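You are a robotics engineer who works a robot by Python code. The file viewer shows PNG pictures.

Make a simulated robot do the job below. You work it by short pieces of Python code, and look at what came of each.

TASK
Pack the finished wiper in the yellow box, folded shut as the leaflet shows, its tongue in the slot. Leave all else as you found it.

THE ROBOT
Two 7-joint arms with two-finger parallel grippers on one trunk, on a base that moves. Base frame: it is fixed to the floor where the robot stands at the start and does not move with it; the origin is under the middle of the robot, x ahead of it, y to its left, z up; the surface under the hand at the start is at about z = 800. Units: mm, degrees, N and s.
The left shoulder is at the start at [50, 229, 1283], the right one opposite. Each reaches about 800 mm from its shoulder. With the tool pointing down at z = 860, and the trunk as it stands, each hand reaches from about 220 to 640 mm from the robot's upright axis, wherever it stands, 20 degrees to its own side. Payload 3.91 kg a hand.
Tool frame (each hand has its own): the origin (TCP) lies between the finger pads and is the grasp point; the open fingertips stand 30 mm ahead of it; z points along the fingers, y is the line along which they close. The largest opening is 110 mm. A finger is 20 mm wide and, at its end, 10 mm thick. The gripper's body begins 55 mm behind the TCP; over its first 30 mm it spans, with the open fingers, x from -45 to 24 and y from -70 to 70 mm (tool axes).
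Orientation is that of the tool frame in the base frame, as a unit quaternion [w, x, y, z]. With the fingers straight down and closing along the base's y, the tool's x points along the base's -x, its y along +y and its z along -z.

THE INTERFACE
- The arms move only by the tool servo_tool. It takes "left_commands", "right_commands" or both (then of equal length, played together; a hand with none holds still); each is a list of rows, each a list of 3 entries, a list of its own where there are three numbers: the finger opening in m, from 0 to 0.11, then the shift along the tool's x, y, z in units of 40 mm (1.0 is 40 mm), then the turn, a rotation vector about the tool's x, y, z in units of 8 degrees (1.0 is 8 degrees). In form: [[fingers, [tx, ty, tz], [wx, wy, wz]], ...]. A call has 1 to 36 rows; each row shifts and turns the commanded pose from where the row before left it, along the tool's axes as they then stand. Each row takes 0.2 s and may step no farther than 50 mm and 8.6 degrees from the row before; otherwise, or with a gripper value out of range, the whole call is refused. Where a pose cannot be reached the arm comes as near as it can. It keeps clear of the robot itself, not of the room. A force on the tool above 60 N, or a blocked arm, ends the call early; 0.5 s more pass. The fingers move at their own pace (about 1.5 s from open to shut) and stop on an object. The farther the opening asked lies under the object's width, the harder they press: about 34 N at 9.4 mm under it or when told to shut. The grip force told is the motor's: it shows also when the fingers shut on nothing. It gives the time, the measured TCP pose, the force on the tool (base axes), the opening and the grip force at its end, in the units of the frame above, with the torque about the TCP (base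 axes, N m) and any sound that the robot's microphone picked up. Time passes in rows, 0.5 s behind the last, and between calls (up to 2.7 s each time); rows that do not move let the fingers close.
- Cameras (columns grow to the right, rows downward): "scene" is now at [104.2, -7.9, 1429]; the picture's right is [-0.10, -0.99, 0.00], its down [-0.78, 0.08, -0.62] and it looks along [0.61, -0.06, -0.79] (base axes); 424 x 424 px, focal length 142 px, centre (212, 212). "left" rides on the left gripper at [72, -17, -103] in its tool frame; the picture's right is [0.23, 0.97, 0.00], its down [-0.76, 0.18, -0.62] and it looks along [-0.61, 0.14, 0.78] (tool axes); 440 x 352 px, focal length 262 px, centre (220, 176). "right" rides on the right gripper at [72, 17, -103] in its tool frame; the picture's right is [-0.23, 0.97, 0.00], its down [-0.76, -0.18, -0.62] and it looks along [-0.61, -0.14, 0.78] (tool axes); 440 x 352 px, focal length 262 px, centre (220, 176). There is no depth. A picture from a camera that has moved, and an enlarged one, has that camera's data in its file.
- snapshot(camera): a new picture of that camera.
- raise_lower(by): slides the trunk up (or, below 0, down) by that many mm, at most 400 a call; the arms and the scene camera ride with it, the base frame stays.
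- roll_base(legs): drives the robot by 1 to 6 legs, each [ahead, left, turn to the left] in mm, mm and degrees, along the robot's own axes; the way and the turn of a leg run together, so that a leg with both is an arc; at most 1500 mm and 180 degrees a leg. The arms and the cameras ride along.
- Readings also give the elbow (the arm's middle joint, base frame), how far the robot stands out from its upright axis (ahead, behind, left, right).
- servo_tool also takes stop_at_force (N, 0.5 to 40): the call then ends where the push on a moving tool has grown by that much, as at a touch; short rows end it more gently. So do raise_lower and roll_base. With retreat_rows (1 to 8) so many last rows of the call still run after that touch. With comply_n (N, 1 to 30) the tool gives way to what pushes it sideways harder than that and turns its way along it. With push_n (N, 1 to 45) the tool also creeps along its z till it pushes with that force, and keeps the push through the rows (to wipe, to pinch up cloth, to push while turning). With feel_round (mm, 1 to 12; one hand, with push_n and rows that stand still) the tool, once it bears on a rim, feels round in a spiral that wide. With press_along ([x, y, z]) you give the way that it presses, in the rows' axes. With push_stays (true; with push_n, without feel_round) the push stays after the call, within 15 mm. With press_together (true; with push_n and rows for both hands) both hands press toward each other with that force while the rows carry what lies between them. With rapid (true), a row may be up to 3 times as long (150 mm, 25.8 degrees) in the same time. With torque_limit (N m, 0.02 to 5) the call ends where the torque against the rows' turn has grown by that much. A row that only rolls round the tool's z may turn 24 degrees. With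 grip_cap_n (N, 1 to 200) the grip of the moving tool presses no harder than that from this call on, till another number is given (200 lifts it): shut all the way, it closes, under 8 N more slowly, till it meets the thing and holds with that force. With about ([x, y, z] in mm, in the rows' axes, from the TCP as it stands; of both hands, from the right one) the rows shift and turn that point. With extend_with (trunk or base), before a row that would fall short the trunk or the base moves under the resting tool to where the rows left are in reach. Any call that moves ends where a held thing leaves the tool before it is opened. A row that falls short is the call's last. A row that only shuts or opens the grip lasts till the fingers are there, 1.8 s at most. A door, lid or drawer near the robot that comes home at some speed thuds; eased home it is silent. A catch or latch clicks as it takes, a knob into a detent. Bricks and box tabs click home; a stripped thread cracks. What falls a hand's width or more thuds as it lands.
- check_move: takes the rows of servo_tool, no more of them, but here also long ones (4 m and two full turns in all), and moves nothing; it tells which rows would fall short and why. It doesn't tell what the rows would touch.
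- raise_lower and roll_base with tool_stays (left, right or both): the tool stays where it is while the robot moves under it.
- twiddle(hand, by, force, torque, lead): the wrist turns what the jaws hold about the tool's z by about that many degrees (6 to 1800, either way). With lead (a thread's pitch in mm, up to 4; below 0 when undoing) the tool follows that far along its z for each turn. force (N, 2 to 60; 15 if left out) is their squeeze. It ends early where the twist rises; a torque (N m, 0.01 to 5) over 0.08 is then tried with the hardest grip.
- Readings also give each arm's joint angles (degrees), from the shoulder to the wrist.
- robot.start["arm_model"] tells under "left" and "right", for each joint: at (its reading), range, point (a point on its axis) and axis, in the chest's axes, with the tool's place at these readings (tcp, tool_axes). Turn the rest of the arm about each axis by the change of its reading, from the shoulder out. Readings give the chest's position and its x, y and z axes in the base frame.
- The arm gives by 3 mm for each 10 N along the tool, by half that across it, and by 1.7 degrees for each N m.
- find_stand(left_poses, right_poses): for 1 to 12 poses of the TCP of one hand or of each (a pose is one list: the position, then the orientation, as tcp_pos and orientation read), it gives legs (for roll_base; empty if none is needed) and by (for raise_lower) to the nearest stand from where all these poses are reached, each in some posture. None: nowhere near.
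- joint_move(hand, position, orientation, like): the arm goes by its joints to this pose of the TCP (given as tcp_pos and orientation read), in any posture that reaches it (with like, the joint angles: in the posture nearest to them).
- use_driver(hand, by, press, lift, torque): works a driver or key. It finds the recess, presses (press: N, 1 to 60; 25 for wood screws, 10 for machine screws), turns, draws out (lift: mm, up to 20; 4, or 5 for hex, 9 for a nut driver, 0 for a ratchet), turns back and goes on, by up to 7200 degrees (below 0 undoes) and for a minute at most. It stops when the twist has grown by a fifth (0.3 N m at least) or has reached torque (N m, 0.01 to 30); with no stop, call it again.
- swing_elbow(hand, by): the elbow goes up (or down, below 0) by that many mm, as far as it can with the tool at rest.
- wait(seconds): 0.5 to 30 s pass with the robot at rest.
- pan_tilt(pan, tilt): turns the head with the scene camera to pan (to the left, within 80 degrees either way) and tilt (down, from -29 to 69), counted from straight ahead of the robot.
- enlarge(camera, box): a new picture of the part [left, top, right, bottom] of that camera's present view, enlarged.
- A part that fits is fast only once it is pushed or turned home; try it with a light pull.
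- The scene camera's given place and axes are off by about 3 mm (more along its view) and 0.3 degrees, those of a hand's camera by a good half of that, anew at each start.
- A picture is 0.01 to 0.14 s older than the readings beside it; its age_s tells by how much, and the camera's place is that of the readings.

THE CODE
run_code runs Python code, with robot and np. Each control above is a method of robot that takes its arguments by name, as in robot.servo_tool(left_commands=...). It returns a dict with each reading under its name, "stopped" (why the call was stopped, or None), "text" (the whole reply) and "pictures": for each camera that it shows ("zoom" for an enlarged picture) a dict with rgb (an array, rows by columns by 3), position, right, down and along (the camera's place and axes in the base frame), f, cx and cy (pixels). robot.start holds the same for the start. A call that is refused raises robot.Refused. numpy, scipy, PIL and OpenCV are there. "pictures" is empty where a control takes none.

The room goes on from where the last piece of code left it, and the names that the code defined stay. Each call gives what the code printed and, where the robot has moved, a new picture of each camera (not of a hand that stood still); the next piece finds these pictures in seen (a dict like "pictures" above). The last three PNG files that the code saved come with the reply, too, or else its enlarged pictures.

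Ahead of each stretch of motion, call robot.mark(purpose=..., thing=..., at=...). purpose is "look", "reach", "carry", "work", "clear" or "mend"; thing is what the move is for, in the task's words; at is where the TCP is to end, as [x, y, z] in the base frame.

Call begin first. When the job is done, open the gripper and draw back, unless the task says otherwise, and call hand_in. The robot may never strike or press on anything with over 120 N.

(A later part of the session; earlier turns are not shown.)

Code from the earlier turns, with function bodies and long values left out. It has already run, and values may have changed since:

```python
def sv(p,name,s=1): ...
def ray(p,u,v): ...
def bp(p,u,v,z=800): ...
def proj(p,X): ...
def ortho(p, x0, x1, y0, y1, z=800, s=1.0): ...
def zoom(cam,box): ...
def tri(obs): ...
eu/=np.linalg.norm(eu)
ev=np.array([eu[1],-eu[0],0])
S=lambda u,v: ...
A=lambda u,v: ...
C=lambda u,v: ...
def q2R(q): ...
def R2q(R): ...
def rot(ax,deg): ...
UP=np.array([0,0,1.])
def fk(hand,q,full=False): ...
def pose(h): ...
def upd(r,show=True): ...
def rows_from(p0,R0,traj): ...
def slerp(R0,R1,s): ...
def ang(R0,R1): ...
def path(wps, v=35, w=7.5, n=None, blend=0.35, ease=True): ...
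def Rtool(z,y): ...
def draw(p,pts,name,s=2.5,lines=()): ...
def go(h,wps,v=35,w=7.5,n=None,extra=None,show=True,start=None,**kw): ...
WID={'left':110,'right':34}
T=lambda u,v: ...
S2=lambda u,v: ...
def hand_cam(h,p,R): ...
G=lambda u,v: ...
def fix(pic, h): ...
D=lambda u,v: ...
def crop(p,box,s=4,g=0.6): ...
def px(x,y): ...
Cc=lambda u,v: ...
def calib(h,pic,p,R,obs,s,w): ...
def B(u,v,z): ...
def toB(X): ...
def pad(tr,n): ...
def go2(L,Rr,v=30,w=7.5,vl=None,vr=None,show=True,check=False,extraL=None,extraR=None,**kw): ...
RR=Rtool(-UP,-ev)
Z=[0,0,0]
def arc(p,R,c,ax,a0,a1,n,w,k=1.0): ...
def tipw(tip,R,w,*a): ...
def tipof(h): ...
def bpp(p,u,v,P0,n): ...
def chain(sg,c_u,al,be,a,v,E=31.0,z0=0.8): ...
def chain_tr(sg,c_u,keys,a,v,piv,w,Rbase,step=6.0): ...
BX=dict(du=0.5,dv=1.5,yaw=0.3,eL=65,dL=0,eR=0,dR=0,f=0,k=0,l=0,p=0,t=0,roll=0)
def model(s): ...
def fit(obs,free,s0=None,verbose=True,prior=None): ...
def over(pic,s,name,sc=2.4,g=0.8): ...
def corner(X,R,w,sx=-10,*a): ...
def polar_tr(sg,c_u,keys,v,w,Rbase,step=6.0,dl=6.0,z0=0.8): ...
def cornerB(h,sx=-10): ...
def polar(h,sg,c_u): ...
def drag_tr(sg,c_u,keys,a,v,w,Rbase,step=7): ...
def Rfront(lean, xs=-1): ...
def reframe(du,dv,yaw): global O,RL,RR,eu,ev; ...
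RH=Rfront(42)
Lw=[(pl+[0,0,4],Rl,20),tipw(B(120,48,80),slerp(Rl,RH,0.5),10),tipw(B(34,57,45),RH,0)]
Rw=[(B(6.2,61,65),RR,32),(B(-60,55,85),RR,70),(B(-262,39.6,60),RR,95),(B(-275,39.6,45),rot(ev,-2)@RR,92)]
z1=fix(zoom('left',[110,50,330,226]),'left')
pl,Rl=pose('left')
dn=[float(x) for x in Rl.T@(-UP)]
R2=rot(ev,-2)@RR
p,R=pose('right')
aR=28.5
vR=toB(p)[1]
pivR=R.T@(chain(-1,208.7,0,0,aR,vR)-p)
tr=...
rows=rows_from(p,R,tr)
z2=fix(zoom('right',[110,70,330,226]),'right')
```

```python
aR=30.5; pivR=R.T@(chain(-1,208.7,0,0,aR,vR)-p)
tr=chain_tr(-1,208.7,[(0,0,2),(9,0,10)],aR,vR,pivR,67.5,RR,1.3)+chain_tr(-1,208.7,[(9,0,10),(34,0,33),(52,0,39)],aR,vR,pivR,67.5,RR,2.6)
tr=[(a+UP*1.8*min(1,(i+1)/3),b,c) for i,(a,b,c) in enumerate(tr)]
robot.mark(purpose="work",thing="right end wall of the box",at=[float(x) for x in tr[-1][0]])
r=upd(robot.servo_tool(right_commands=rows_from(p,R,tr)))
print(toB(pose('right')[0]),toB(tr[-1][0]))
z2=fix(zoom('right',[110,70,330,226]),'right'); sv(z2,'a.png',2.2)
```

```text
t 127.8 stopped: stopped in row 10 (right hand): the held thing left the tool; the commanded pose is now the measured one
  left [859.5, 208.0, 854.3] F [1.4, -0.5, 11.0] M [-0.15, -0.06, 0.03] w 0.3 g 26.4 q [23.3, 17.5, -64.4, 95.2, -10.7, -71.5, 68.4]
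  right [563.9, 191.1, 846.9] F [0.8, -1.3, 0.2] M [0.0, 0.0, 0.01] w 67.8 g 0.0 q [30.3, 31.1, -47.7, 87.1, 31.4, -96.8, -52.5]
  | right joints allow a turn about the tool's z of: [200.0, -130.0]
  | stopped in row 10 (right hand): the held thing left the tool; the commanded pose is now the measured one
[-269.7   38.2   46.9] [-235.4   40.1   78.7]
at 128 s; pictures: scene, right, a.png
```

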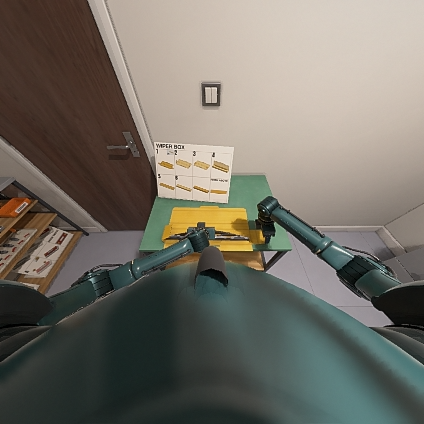

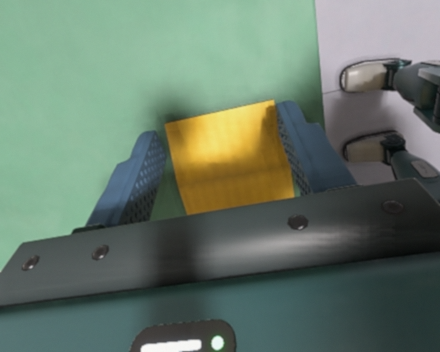

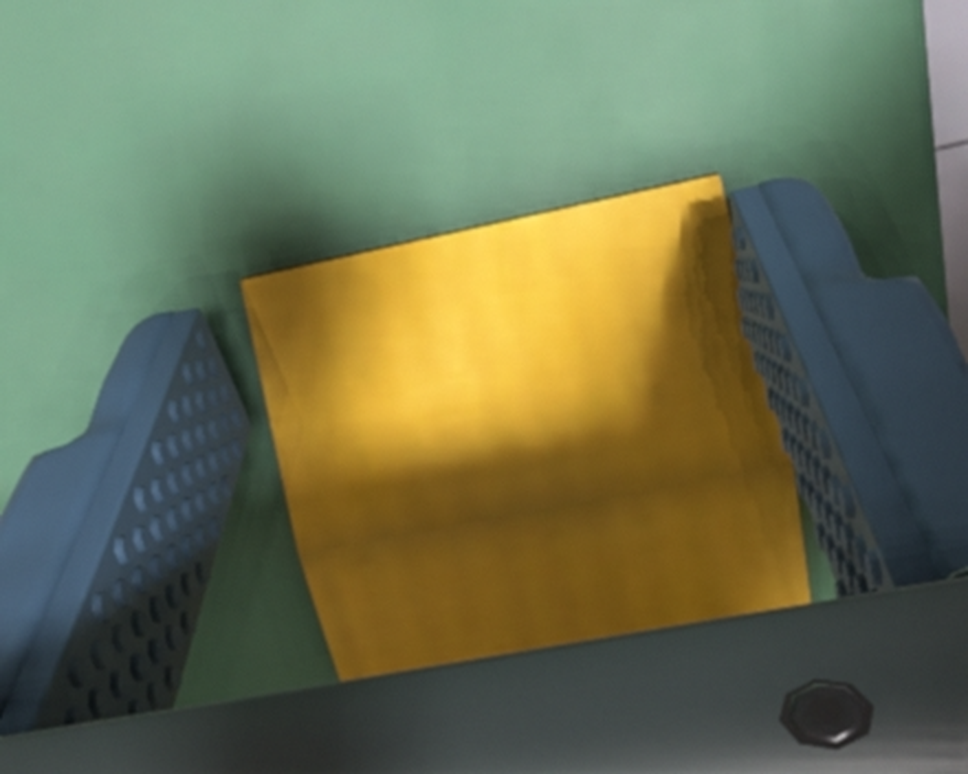

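```python
s=fit([(z2,2.2,{'DfR':(720,175),'DbR':(241,281)})],['eR','dv','du'],dict(BX,eR=2))
p,R=pose('right'); R2=rot(ev,-1.5)@RR
robot.mark(purpose="mend",thing="right end flap of the box",at=[float(x) for x in B(-278,39,30)])
tr=[(p,R,82)]+path([(p,R,82),(B(-278,39,36),R2,82),(B(-278,39,33),R2,82)],v=8,w=4)+[(B(-278,39,33-1.0*k),R2,82) for k in range(1,8)]
r=upd(robot.servo_tool(right_commands=rows_from(p,R,tr),stop_at_force=3.5))
print(toB(pose('right')[0]))
z2=fix(zoom('right',[110,70,330,226]),'right'); sv(z2,'a.png',2.2)
```

```text
{'eR': -0.2, 'dv': -2.4, 'du': 3.3} res mm [ 0.  0. -0. -0.]
t 130.8 stopped: stopped in row 11 (right hand): the force on the tool changed by as much as was asked; the commanded pose now lies on the row's line, as far along as the tool got
  left [859.5, 208.0, 854.3] F [2.3, -0.6, 10.6] M [-0.11, -0.08, 0.03] w 0.3 g 26.2 q [23.3, 17.4, -64.4, 95.2, -10.7, -71.5, 68.4]
  right [556.3, 189.3, 830.4] F [-0.2, -0.8, 0.1] M [0.02, 0.01, 0.0] w 81.7 g 0.1 q [26.5, 34.2, -41.4, 85.2, 41.3, -87.4, -59.4]
  | right joints allow a turn about the tool's z of: [230.0, -120.0]
  | stopped in row 11 (right hand): the force on the tool changed by as much as was asked; the commanded pose now lies on the row's line, as far along as the tool got
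[-277.4   39.4   30.4]
at 131 s; pictures: scene, right, a.png
```

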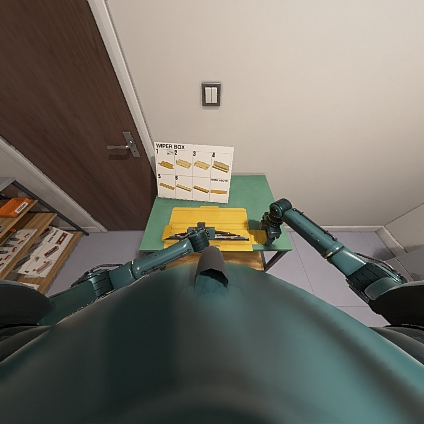

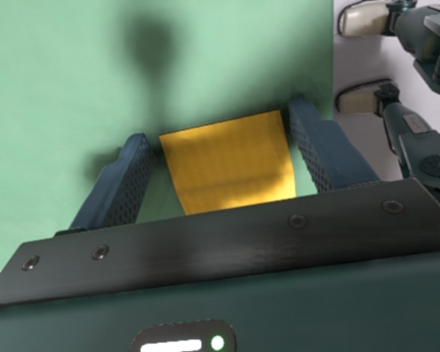

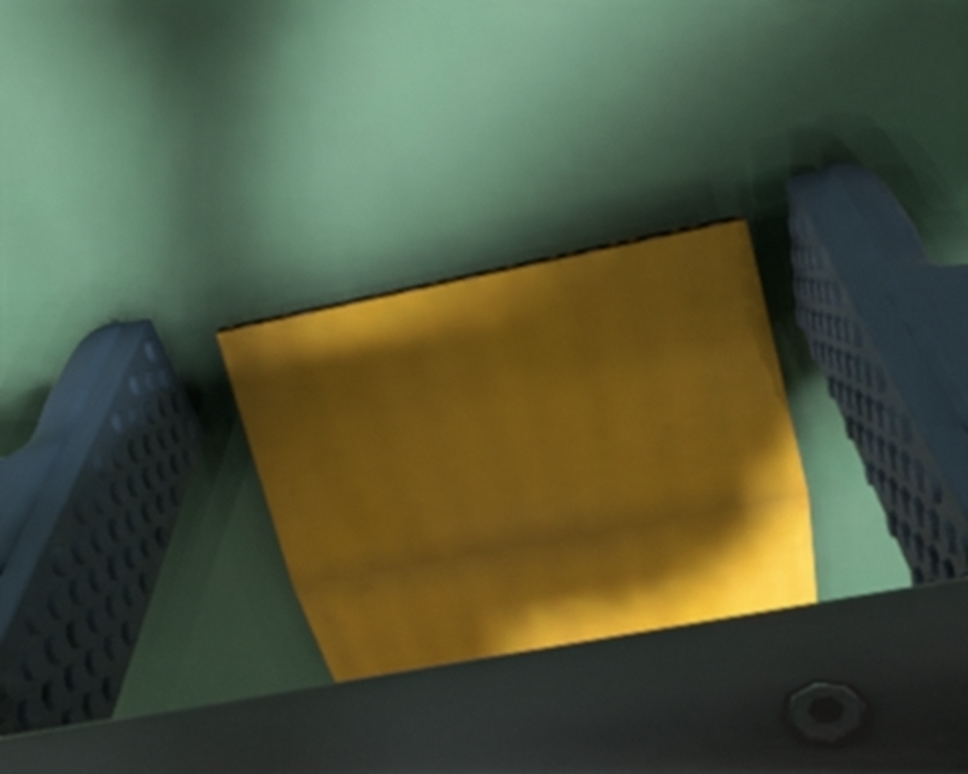

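```python
r=upd(robot.servo_tool(right_commands=[[0.082,[0,1.0/40,0.5/40],Z],[0.067,Z,Z],[0.067,Z,Z]]))
WID['right']=67
p,R=pose('right'); print(toB(p))
aR=30; vR=toB(p)[1]
pivR=R.T@(chain(-1,208.0,1.3,0,aR,vR)-p); print(pivR)
tr=chain_tr(-1,208.0,[(1.3,0,1.5),(14,0,12),(34,0,30),(52,0,39)],aR,vR,pivR,67,RR,1.8)
robot.mark(purpose="work",thing="right end wall of the box",at=[float(x) for x in tr[-1][0]])
r=upd(robot.servo_tool(right_commands=rows_from(p,R,tr)))
print(toB(pose('right')[0]),toB(tr[-1][0]))
z2=fix(zoom('right',[110,70,330,226]),'right'); sv(z2,'a.png',2.2)
```

```text
t 131.7 stopped: None
  left [859.4, 207.8, 854.3] F [2.2, -0.9, 9.2] M [-0.18, -0.05, 0.04] w 0.3 g 26.2 q [23.3, 17.4, -64.4, 95.2, -10.7, -71.4, 68.4]
  right [556.4, 189.7, 830.2] F [-0.8, -0.5, 1.7] M [0.0, 0.01, 0.01] w 71.4 g 15.4 q [26.4, 34.2, -41.4, 85.2, 41.2, -87.3, -59.4]
  | right joints allow a turn about the tool's z of: [230.0, -120.0]
[-277.3   39.    30.2]
[-8.88505969  0.04602724 27.82676937]
t 138.0 stopped: None
  left [859.3, 207.9, 854.3] F [2.5, -0.8, 10.3] M [-0.12, -0.06, 0.03] w 0.3 g 26.5 q [23.3, 17.4, -64.4, 95.1, -10.7, -71.4, 68.4]
  right [596.8, 193.2, 874.3] F [-3.2, 0.1, 2.6] M [0.02, 0.18, 0.04] w 71.3 g 15.6 q [40.5, 20.4, -64.9, 80.0, 19.0, -115.4, -42.9]
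  | right joints allow a turn about the tool's z of: [210.0, -150.0]
[-236.7   39.    74.3] [-234.9   39.    76.1]
at 138 s; pictures: scene, right, a.png
```

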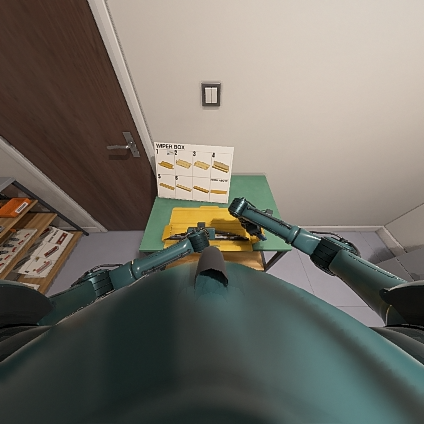

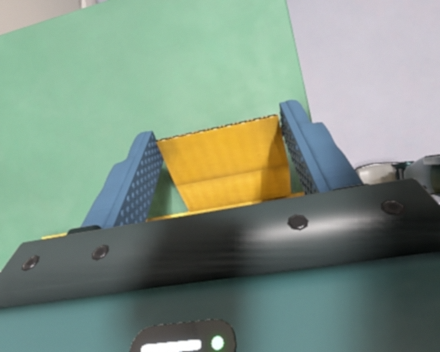

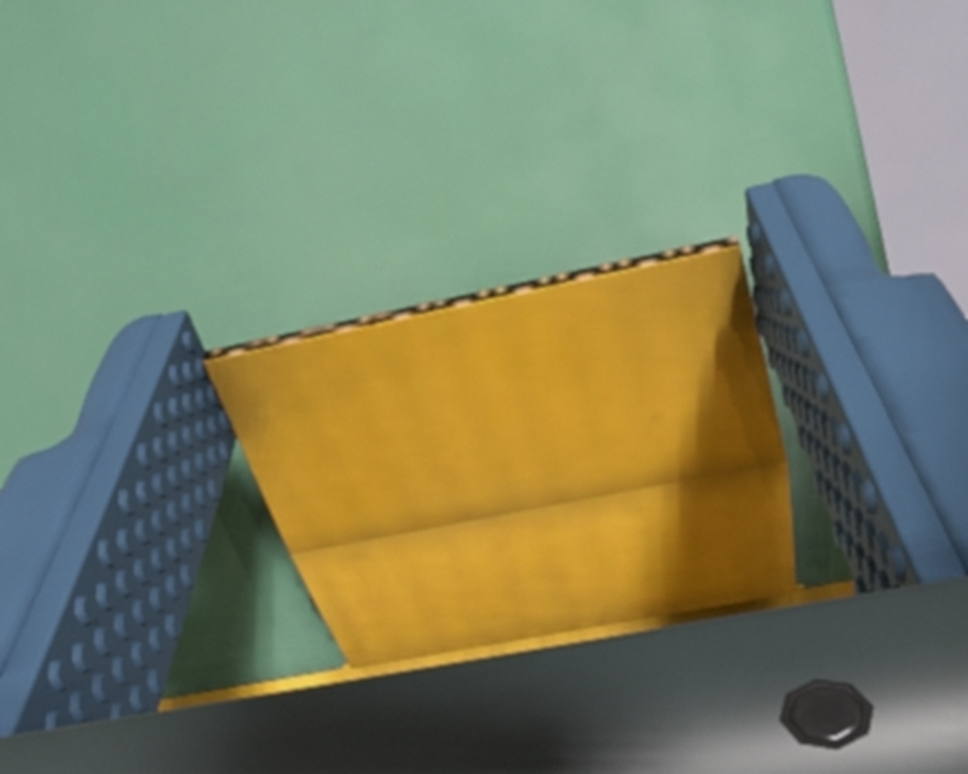

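```python
p,R=pose('right')
c=B(-208,39,0.8)
tr=arc(p,R,c,ev,0,-14,7,67,k=0.0)
# keep the pivot, not the TCP, on the arc
pv=p+R@pivR
tr=[(c+rot(ev,-a)@(pv-c)-R@pivR,R,67) for a in np.linspace(0,14,8)[1:]]
r=upd(robot.servo_tool(right_commands=rows_from(p,R,tr)))
p,R=pose('right'); t0=tipof('right')
R3=rot(ev,45)@RR; t1=B(-296,39,12)
wps=[tipw(t0+(t1-t0)*s,slerp(R,R3,s),88) for s in np.linspace(0,1,7)]
tr=[(p,R,88)]+path(wps,w=7.5)
tr+=[(tr[-1][0],R3,24)]
robot.mark(purpose="reach",thing="right end wall of the box",at=[float(x) for x in tr[-1][0]])
r=upd(robot.servo_tool(right_commands=rows_from(p,R,tr))); WID['right']=24
print(cornerB('right'),cornerB('right',10))
zs=zoom('scene',[220,205,290,260]); sv(zs,'c.png',2.4)
z2=fix(zoom('right',[110,50,330,226]),'right'); sv(z2,'a.png',2.2)
```

```text
t 139.8 stopped: None
  left [859.3, 207.9, 854.3] F [2.1, 0.3, 10.1] M [-0.18, -0.08, 0.01] w 0.3 g 26.3 q [23.3, 17.4, -64.4, 95.2, -10.7, -71.5, 68.4]
  right [609.9, 194.6, 883.6] F [-2.8, -0.4, 3.1] M [0.01, 0.15, 0.02] w 71.4 g 15.5 q [45.5, 20.6, -71.6, 80.5, 26.4, -115.6, -37.8]
  | right joints allow a turn about the tool's z of: [210.0, -150.0]
t 144.9 stopped: None
  left [859.3, 208.0, 854.3] F [2.5, -0.7, 10.7] M [-0.16, -0.07, 0.03] w 0.3 g 26.8 q [23.3, 17.5, -64.4, 95.3, -10.7, -71.5, 68.3]
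  right [517.4, 184.2, 833.4] F [0.0, -0.2, 0.4] M [0.0, 0.0, 0.03] w 24.1 g 0.1 q [23.8, 40.7, -30.4, 60.8, 95.7, -77.2, -101.6]
  | right joints allow a turn about the tool's z of: [270.0, -70.0]
[-288.2   41.    19.4] [-302.3   41.     5.2]
at 145 s; pictures: scene, right, c.png, a.png
```

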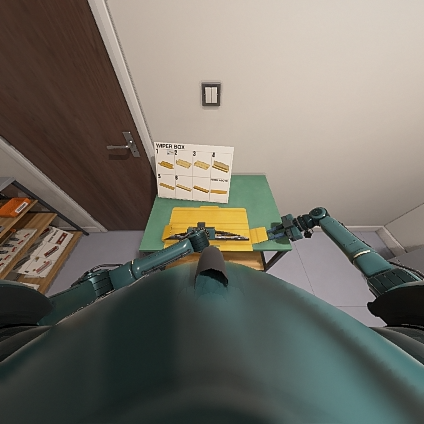

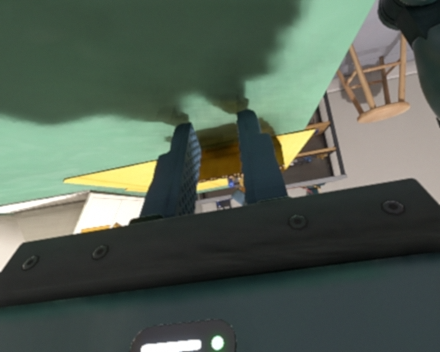

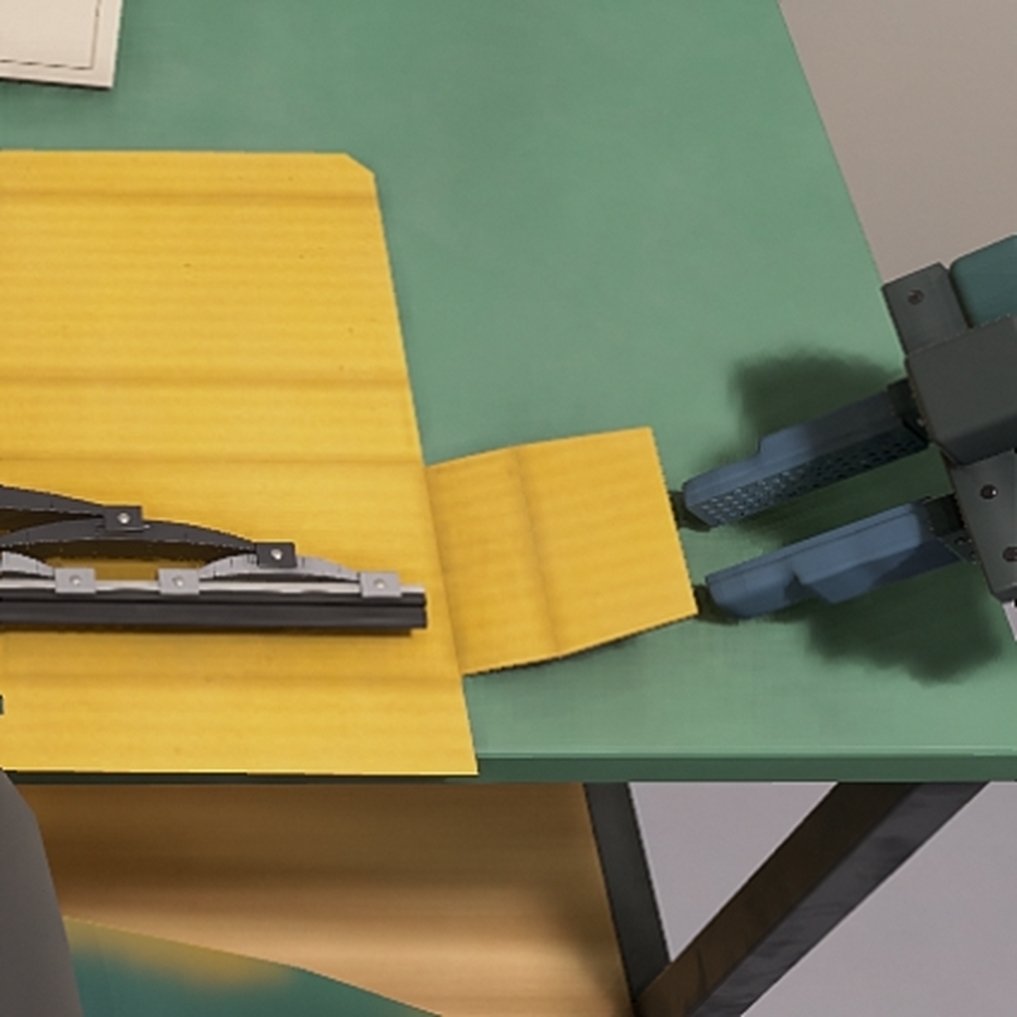

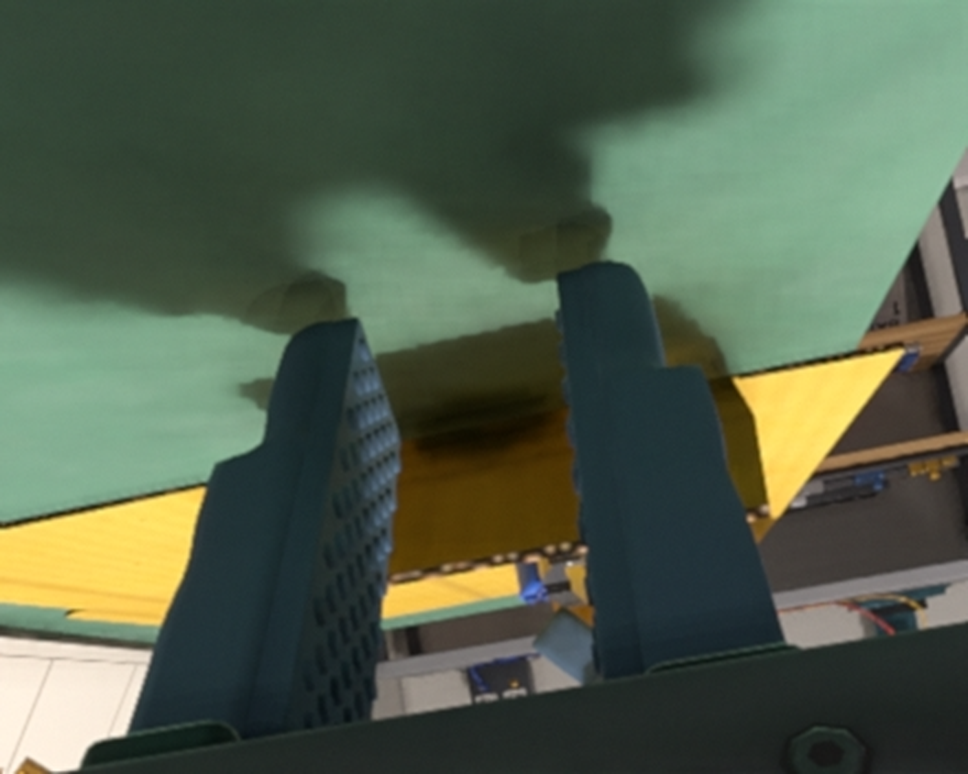

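```python
s2=fit([(zs,2.4,{'DfR':(697,613),'DbR':(651,428),'EfR':(559,657),'EbR':(512,446),'BfR':(463,675),'BbR':(425,466),'FR':(478,773),'P0R':(374,174),'P1R':(348,153)})],['du','dv','yaw','eR','dR'],dict(BX,eR=25))
print('wiper end',toB(bp(zs,426/2.4,592/2.4,815)))
p,R=pose('right'); pr0=polar('right',-1,208.2); print(pr0)
robot.mark(purpose="work",thing="right end wall of the box",at=[float(x) for x in B(-172,39,53)])
tr=polar_tr(-1,208.2,[(pr0[0],pr0[1],-45),(67,19,-45),(66,42,-42),(67.5,70,-32),(68.5,100,-24),(68,130,-12),(63,146,-5),(52,155,-2)],39,24,RR,dl=7)
tr+=[tr[-1]]*2
r=upd(robot.servo_tool(right_commands=rows_from(p,R,tr)))
print(cornerB('right'))
zs=zoom('scene',[215,205,285,260]); sv(zs,'c.png',2.4)
z2=fix(zoom('right',[110,0,330,176]),'right'); sv(z2,'a.png',2.0)
```

```text
{'du': 0.3, 'dv': -3.3, 'yaw': 0.3, 'eR': 26.2, 'dR': 1.8} res mm [ 0.3 -0.3  0.2  0.  -0.7 -0.3  0.8  0.2 -0.5 -0.   0.1 -0.3  0.1  0.3
  0.6  0.  -0.9  0.3]
wiper end [-197.5   18.2   15. ]
(np.float64(82.1), np.float64(13.1))
t 151.4 stopped: None
  left [859.3, 208.2, 854.3] F [1.0, -2.0, 9.4] M [-0.16, -0.05, 0.06] w 0.3 g 26.6 q [23.4, 17.4, -64.4, 95.2, -10.7, -71.3, 68.4]
  right [666.4, 200.6, 856.5] F [5.1, 3.5, 13.0] M [0.11, -0.05, -0.12] w 24.1 g 0.0 q [37.3, 28.9, -57.6, 88.2, 47.3, -87.2, -43.2]
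  | right joints allow a turn about the tool's z of: [230.0, -140.0]
[-155.6   37.5   26.9]
at 151 s; pictures: scene, right, c.png, a.png
```

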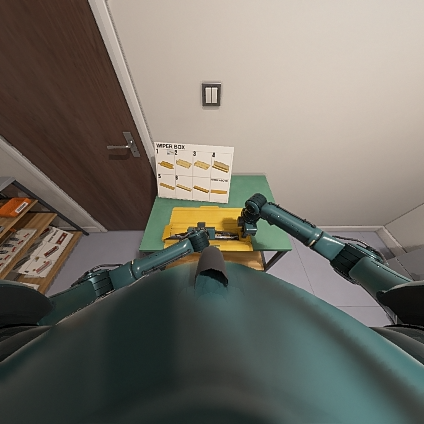

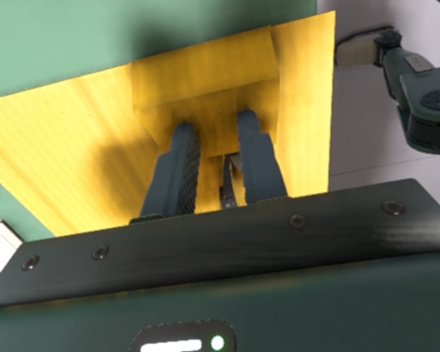

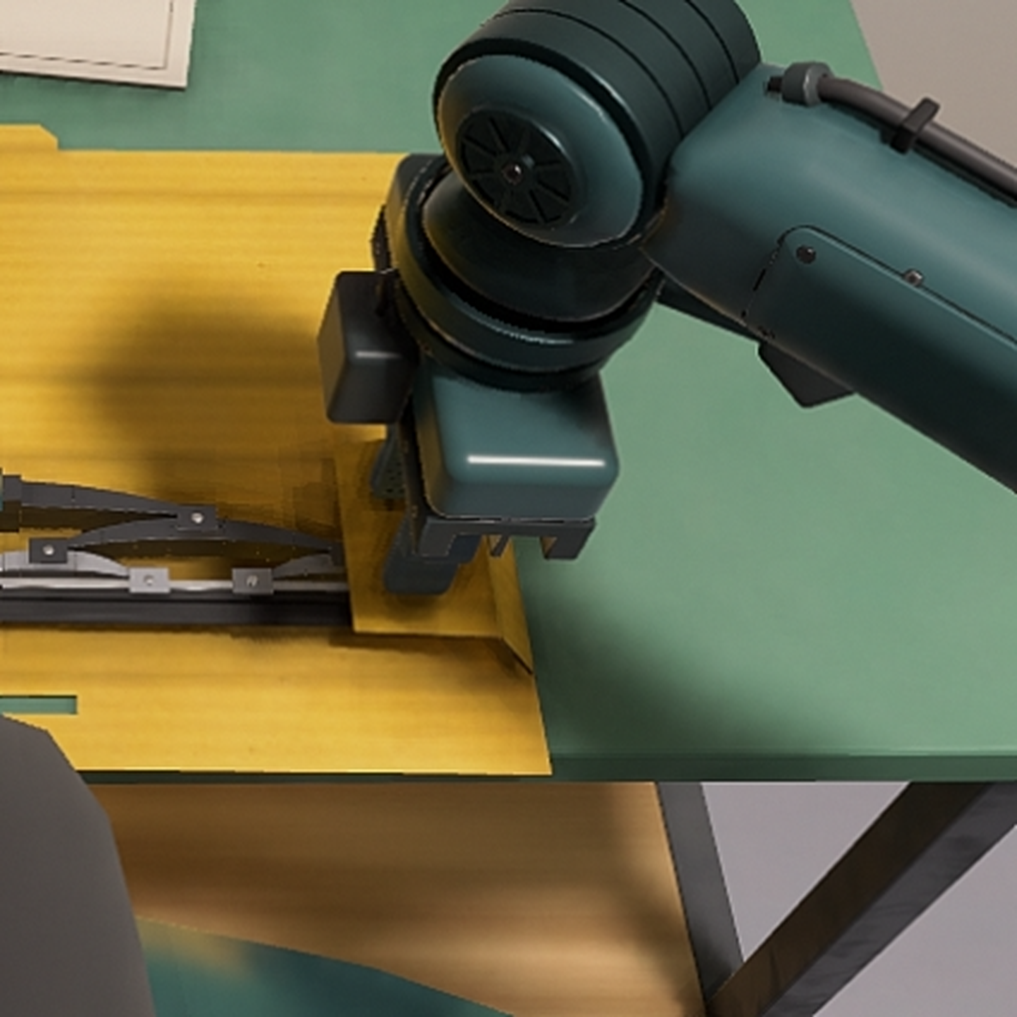

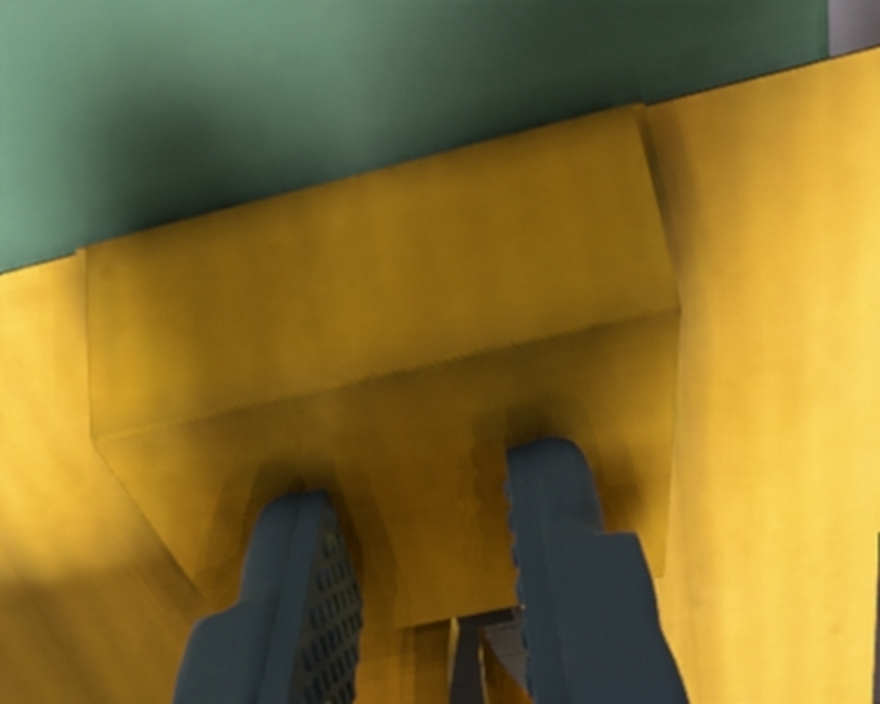

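```python
s2=fit([(zs,2.4,{'DfR':(355,631),'DbR':(334,443),'EfR':(499,637),'BfR':(535,675),'FR':(552,774),'S0R':(77,696)})],['du','dv','eR','dR'],dict(BX,eR=127,dR=60,yaw=0.3))
p,R=pose('right')
robot.mark(purpose="work",thing="wiper",at=[float(x) for x in pose('left')[0]+8*eu])
r=upd(robot.servo_tool(right_commands=rows_from(p,R,[(p+UP*2,R,24),(p+UP*4,R,24)])))
pl,Rl=pose('left')
r=upd(robot.servo_tool(left_commands=rows_from(pl,Rl,[(pl+eu*d,Rl,0) for d in(2,4.5,7,9)]),push_n=11,press_along=dn,push_stays=True))
print(cornerB('left',10),cornerB('right'))
zs=zoom('scene',[140,195,285,265]); sv(zs,'c.png',3)
```

```text
{'du': -0.3, 'dv': -4.0, 'eR': 123.8, 'dR': 62.0} res mm [-0.2 -1.2 -0.2  1.   0.4  0.2  0.6  0.1  0.7  0.1 -1.3 -0.3]
t 152.1 stopped: None
  left [859.2, 208.1, 854.3] F [1.7, -1.3, 9.8] M [-0.15, -0.04, 0.0] w 0.3 g 26.6 q [23.4, 17.4, -64.4, 95.3, -10.7, -71.5, 68.3]
  right [665.9, 200.5, 856.8] F [3.7, 1.5, 5.1] M [0.04, -0.02, -0.02] w 24.1 g 0.1 q [37.3, 28.9, -57.6, 88.4, 47.4, -87.5, -43.1]
  | right joints allow a turn about the tool's z of: [230.0, -140.0]
t 153.2 stopped: None
  left [864.8, 209.8, 853.3] F [-5.3, -1.7, 10.8] M [-0.18, 0.15, -0.08] w 0.3 g 26.7 q [23.0, 18.6, -63.9, 96.1, -10.1, -70.5, 68.3]
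  right [664.9, 200.3, 857.4] F [3.3, 2.1, 5.4] M [0.02, -0.06, 0.03] w 24.1 g 0.1 q [37.3, 29.0, -57.6, 88.4, 47.4, -87.5, -43.1]
  | left joints allow a turn about the tool's z of: [310.0, -90.0]
[31.4 58.4 24.5] [-157.2   37.6   27.8]
at 153 s; pictures: scene, left, c.png
```

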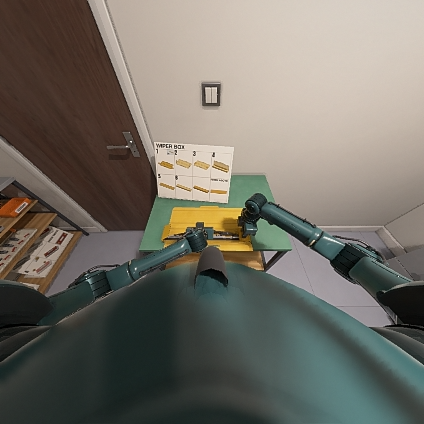

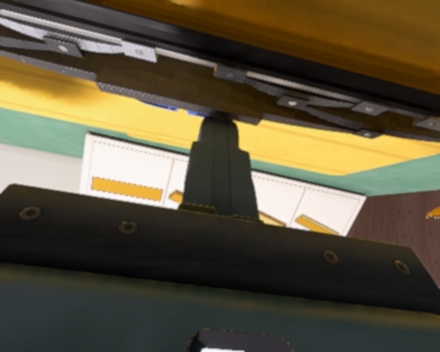

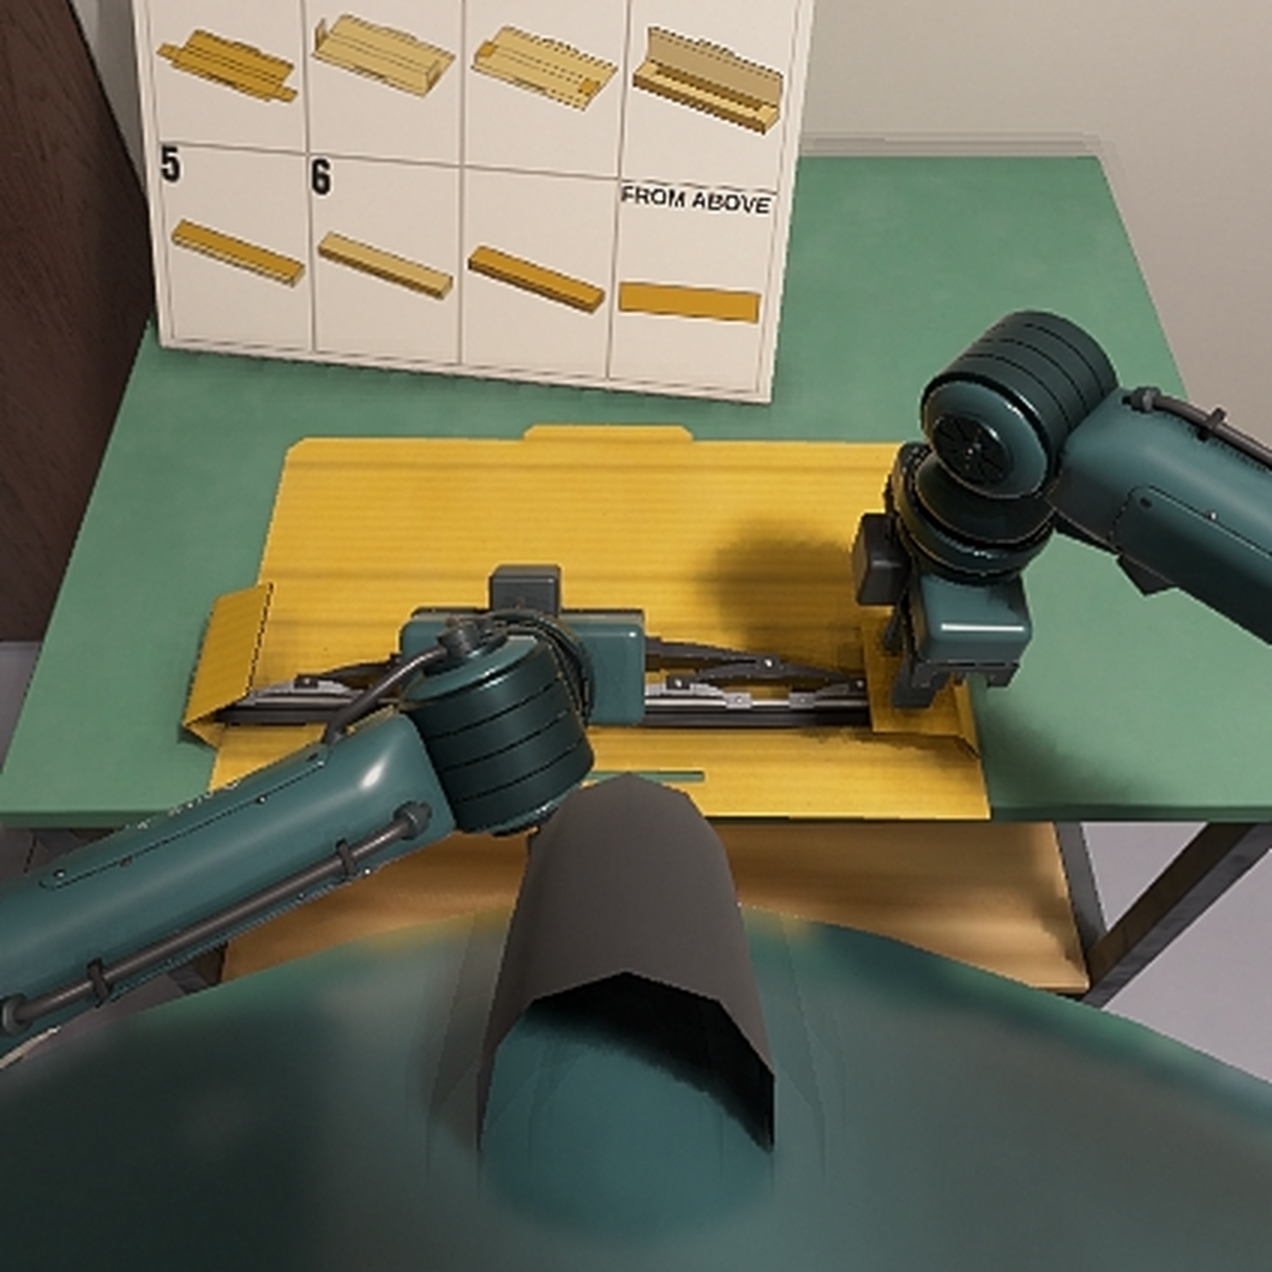

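```python
s2=fit([(zs,3,{'FR':(991,819),'S0R':(705,771),'P0L':(287,448),'P1L':(302,438),'BfL':(217,749),'EfL':(184,724),'DfL':(249,698),'DbL':(273,583),'T0L':(523,440),'T0R':(693,441)})],['du','dv','yaw','eL','dL'],BX)
p,R=pose('right')
robot.mark(purpose="work",thing="right end wall of the box",at=[float(x) for x in p+9*eu-5*UP])
tr=[(p+eu*a+UP*b,R,24) for a,b in[(2.5,0),(5,-0.8),(7.5,-2),(9.5,-3.5),(11,-4.5),(11,-4.5),(11,-4.5)]]
r=upd(robot.servo_tool(right_commands=rows_from(p,R,tr)))
print(cornerB('right'))
zs=zoom('scene',[215,205,285,260]); sv(zs,'c.png',2.4)
z2=fix(zoom('right',[110,0,330,176]),'right'); sv(z2,'a.png',2.0)
```

```text
{'du': -1.0, 'dv': -3.7, 'yaw': 0.2, 'eL': 71.6, 'dL': 78.6} res mm [ 1.  -0.8 -1.4 -0.4 -0.4  1.3  1.9  0.2 -0.7  0.4 -0.6 -0.1 -0.  -1.5
  0.5  0.6  0.   0.1 -0.4  0.5]
t 154.7 stopped: None
  left [864.4, 209.9, 853.7] F [-1.9, 0.4, 11.5] M [-0.13, 0.03, -0.02] w 0.3 g 26.6 q [22.9, 18.7, -63.9, 96.3, -10.0, -70.7, 68.2]
  right [670.4, 201.7, 853.2] F [-3.7, -0.2, 7.1] M [0.02, 0.21, -0.01] w 24.1 g 0.1 q [37.5, 27.6, -58.2, 87.4, 46.2, -87.7, -42.4]
  | right joints allow a turn about the tool's z of: [220.0, -140.0]
[-151.9   36.9   23.5]
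at 155 s; pictures: scene, right, c.png, a.png
```

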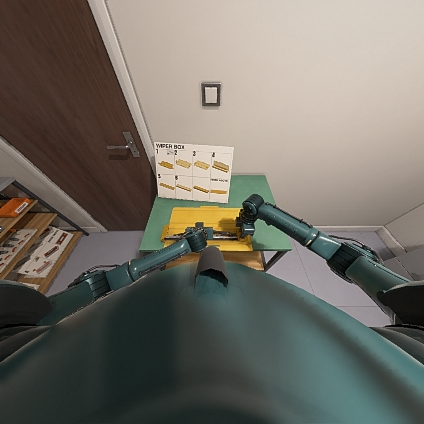

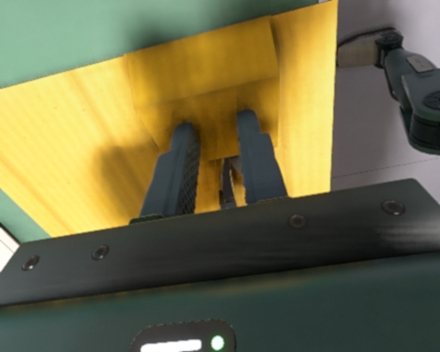

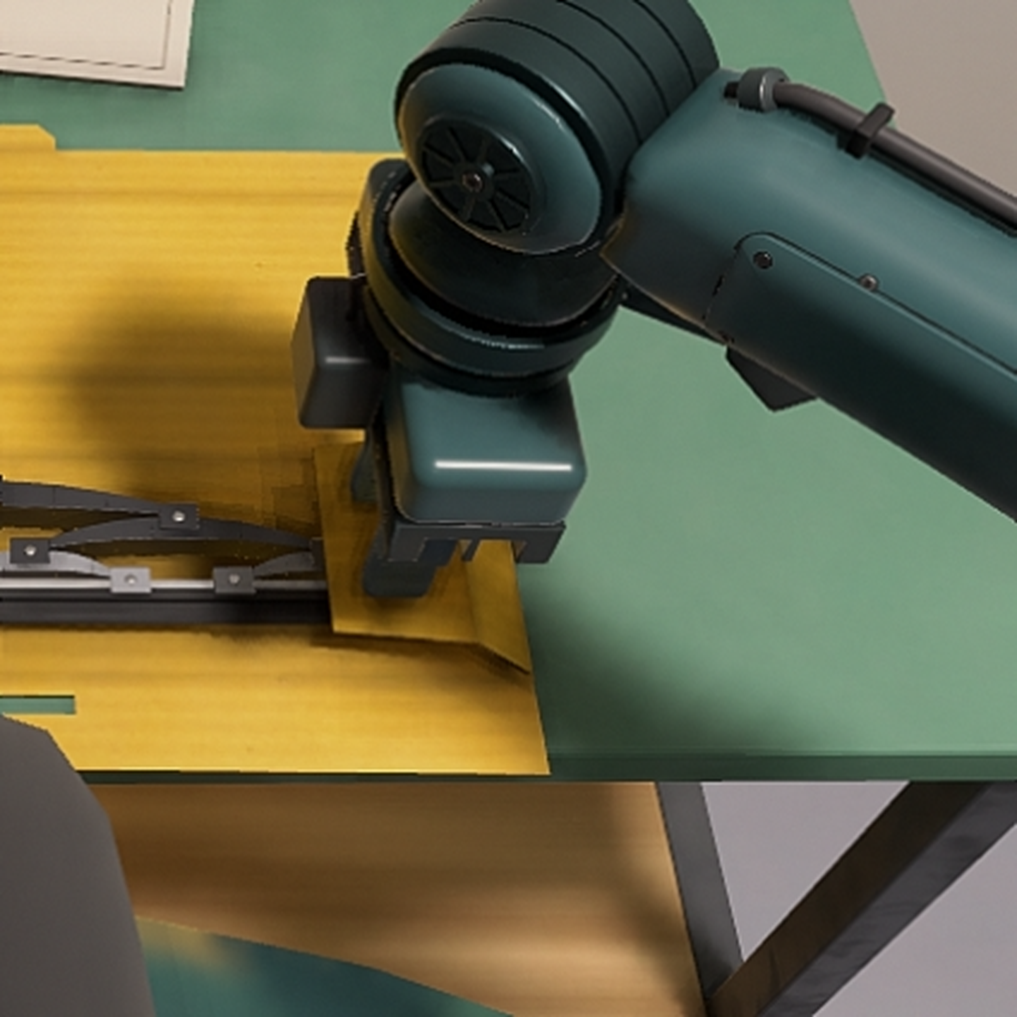

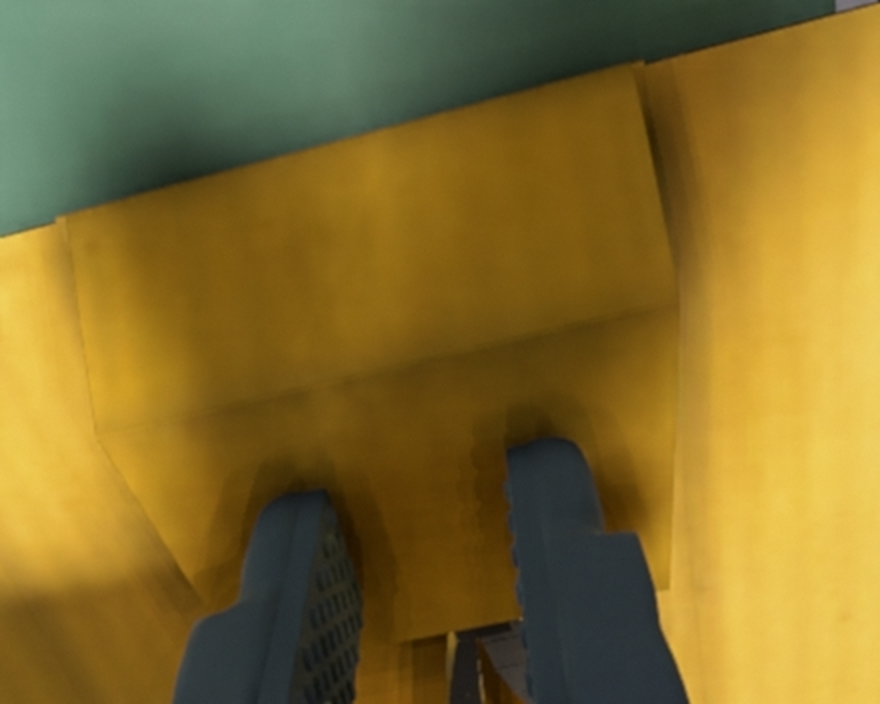

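```python
s2=fit([(zs,2.4,{'DfR':(333,632),'DbR':(315,448),'EfR':(477,645),'BfR':(532,674),'FR':(549,773),'S0R':(75,696)})],['du','dv','eR','dR'],dict(BX,eR=140,dR=40,yaw=0.3))
p,R=pose('right'); c0_=cornerB('right',10); print(c0_)
def nom(al,zt):
    uc=208.2+31*np.cos(np.radians(al)); zc=1.95+31*np.sin(np.radians(al)); th=np.arcsin((zc-zt)/45.3)
    return np.array([uc-13*np.cos(th),zc-13*np.sin(th)])
n0=nom(139,20.5); tr=[]
als=list(np.linspace(139,42,18))
for i,al in enumerate(als):
    zt=np.interp(al,[42,60,90,139],[15.5,18,19.5,20.5]); d=nom(al,zt)-n0
    tr.append((p-eu*(d[0]+4*min(1,(i+1)/2))+UP*(d[1]+0.8),R,24))
tr+=[tr[-1]]*2
robot.mark(purpose="work",thing="right end flap of the box",at=[float(x) for x in tr[-1][0]])
r=upd(robot.servo_tool(right_commands=rows_from(p,R,tr)))
print(cornerB('right',10))
zs=zoom('scene',[215,205,285,260]); sv(zs,'c.png',2.4)
```

```text
{'du': -0.1, 'dv': -3.9, 'eR': 137.1, 'dR': 45.9} res mm [ 0.1 -0.5 -0.5  0.4  0.2 -0.4  0.8  0.3  0.8  0.3 -1.5 -0.3]
[-171.9   36.9   23. ]
t 158.8 stopped: None
  left [863.9, 208.2, 852.6] F [-3.0, -1.1, 11.1] M [-0.14, 0.07, -0.04] w 0.3 g 26.9 q [23.0, 18.7, -63.9, 96.2, -10.1, -70.7, 68.3]
  right [622.5, 196.4, 853.3] F [-2.1, -0.9, 3.9] M [-0.01, 0.12, 0.01] w 24.1 g 0.2 q [35.9, 34.2, -56.0, 89.0, 49.0, -85.5, -46.8]
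  | right joints allow a turn about the tool's z of: [250.0, -130.0]
[-220.    38.    23.1]
at 159 s; pictures: scene, right, c.png
```

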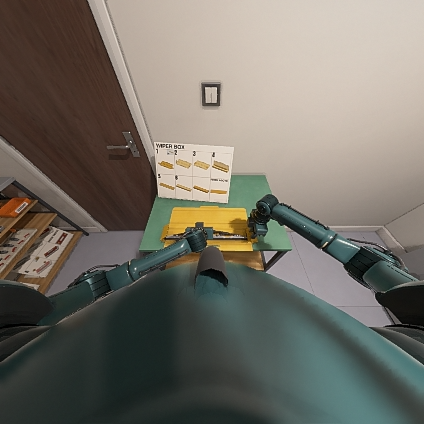

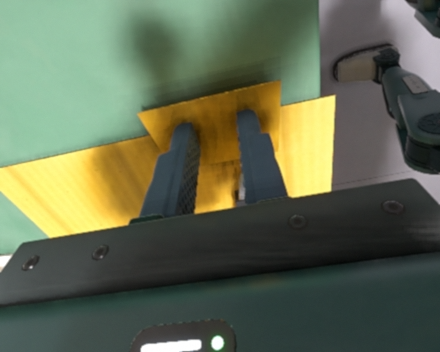

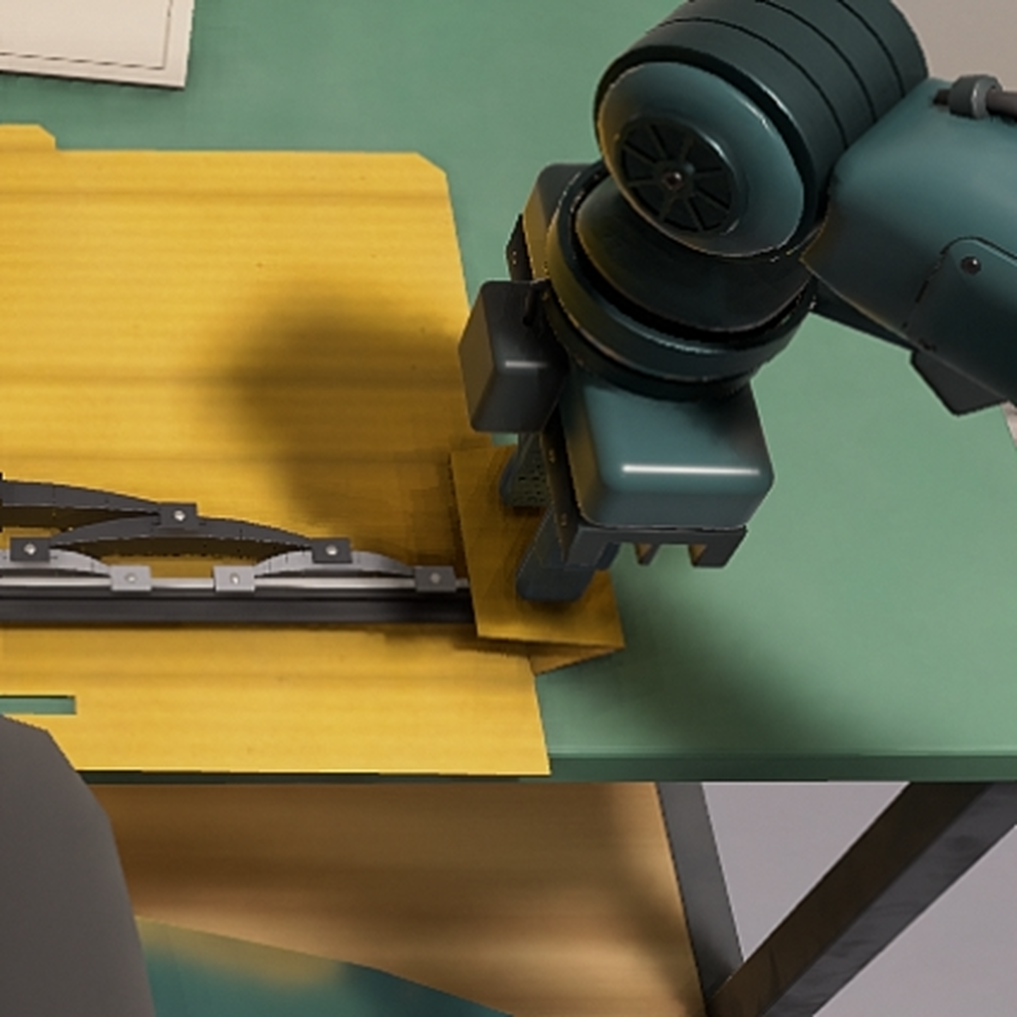

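```python
s2=fit([(zs,2.4,{'DfR':(479,636),'DbR':(450,452),'EfR':(625,647),'BfR':(535,675),'FR':(549,773),'S0R':(75,696),'P0R':(446,173),'P1R':(420,153)})],['du','dv','eR','dR','yaw'],dict(BX,eR=40,dR=148,yaw=0.3))
for n,uv,z,l in[('bridge rivet',(179,516),20,105),('yoke rivet',(331,550),18,157),('inner',(30,549),18,52.5),('claw',(434,579),17,185)]:
    X=toB(bp(zs,uv[0]/2.4,uv[1]/2.4,800+z)); print(n,X,'centre u',round(X[0]+l-s2['du'],1))
```

```text
{'du': -0.3, 'dv': -3.9, 'eR': 38.4, 'dR': 145.0, 'yaw': 0.2} res mm [ 0.  -0.5  0.1  0.4 -0.2  0.1  0.1 -0.3  1.2  0.1 -1.2 -0.3  0.7  0.2
 -0.8  0.1]
bridge rivet [-93.4  42.9  20. ] centre u 11.9
yoke rivet [-143.4   31.5   18. ] centre u 13.9
inner [-43.4  31.2  18. ] centre u 9.4
claw [-176.4   21.6   17. ] centre u 8.9
at 159 s; pictures: none, as the robot has not moved
```

```python
pl,Rl=pose('left'); print(cornerB('left',10))
d=-15.5*eu-3.5*ev
robot.mark(purpose="work",thing="wiper",at=[float(x) for x in pl+d*0.72])
r=upd(robot.servo_tool(left_commands=rows_from(pl,Rl,[(pl+d*s,Rl,0) for s in(0.15,0.35,0.55,0.75,0.92,1.0,0.85)]),push_n=11,press_along=dn,push_stays=True))
print(cornerB('left',10))
p,R=pose('right')
RF=Rfront(35)
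robot.mark(purpose="reach",thing="front wall of the box",at=[float(x) for x in corner(B(-140,-31,-10),RF,0)[0]])
wps=[(p,R,24),tipw(B(-195,38,33),RR,24,0.6),tipw(B(-178,36,58),RR,24,0.8),tipw(B(-160,10,80),RR,24)]
tr=path(wps,v=14)
r=upd(robot.servo_tool(right_commands=rows_from(p,R,tr)))
zs=zoom('scene',[140,195,285,265]); sv(zs,'c.png',3)
z2=fix(zoom('right',[60,0,340,200]),'right'); sv(z2,'a.png',2.0)
```

```text
[30.4 59.8 23.8]
t 160.4 stopped: None
  left [853.5, 211.9, 853.8] F [1.7, 1.1, 9.7] M [-0.1, -0.08, 0.03] w 0.3 g 26.7 q [22.9, 16.6, -64.3, 95.3, -11.3, -72.3, 68.4]
  right [622.8, 196.5, 851.7] F [-0.9, -1.6, 2.5] M [0.0, 0.04, -0.02] w 24.1 g 0.1 q [35.8, 34.2, -56.0, 89.0, 49.0, -85.4, -46.9]
  | left joints allow a turn about the tool's z of: [310.0, -80.0]
[20.8 55.2 24.9]
t 163.3 stopped: None
  left [853.6, 211.8, 853.8] F [2.3, 0.6, 11.4] M [-0.1, -0.04, 0.06] w 0.3 g 26.4 q [22.9, 16.7, -64.3, 95.3, -11.2, -72.2, 68.4]
  right [668.8, 229.0, 908.1] F [0.0, -0.5, -0.6] M [0.01, 0.01, 0.02] w 24.1 g 0.2 q [38.0, 31.5, -56.5, 101.1, 48.6, -96.8, -35.9]
  | right joints allow a turn about the tool's z of: [240.0, -150.0]
at 163 s; pictures: scene, right, left, c.png, a.png
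```

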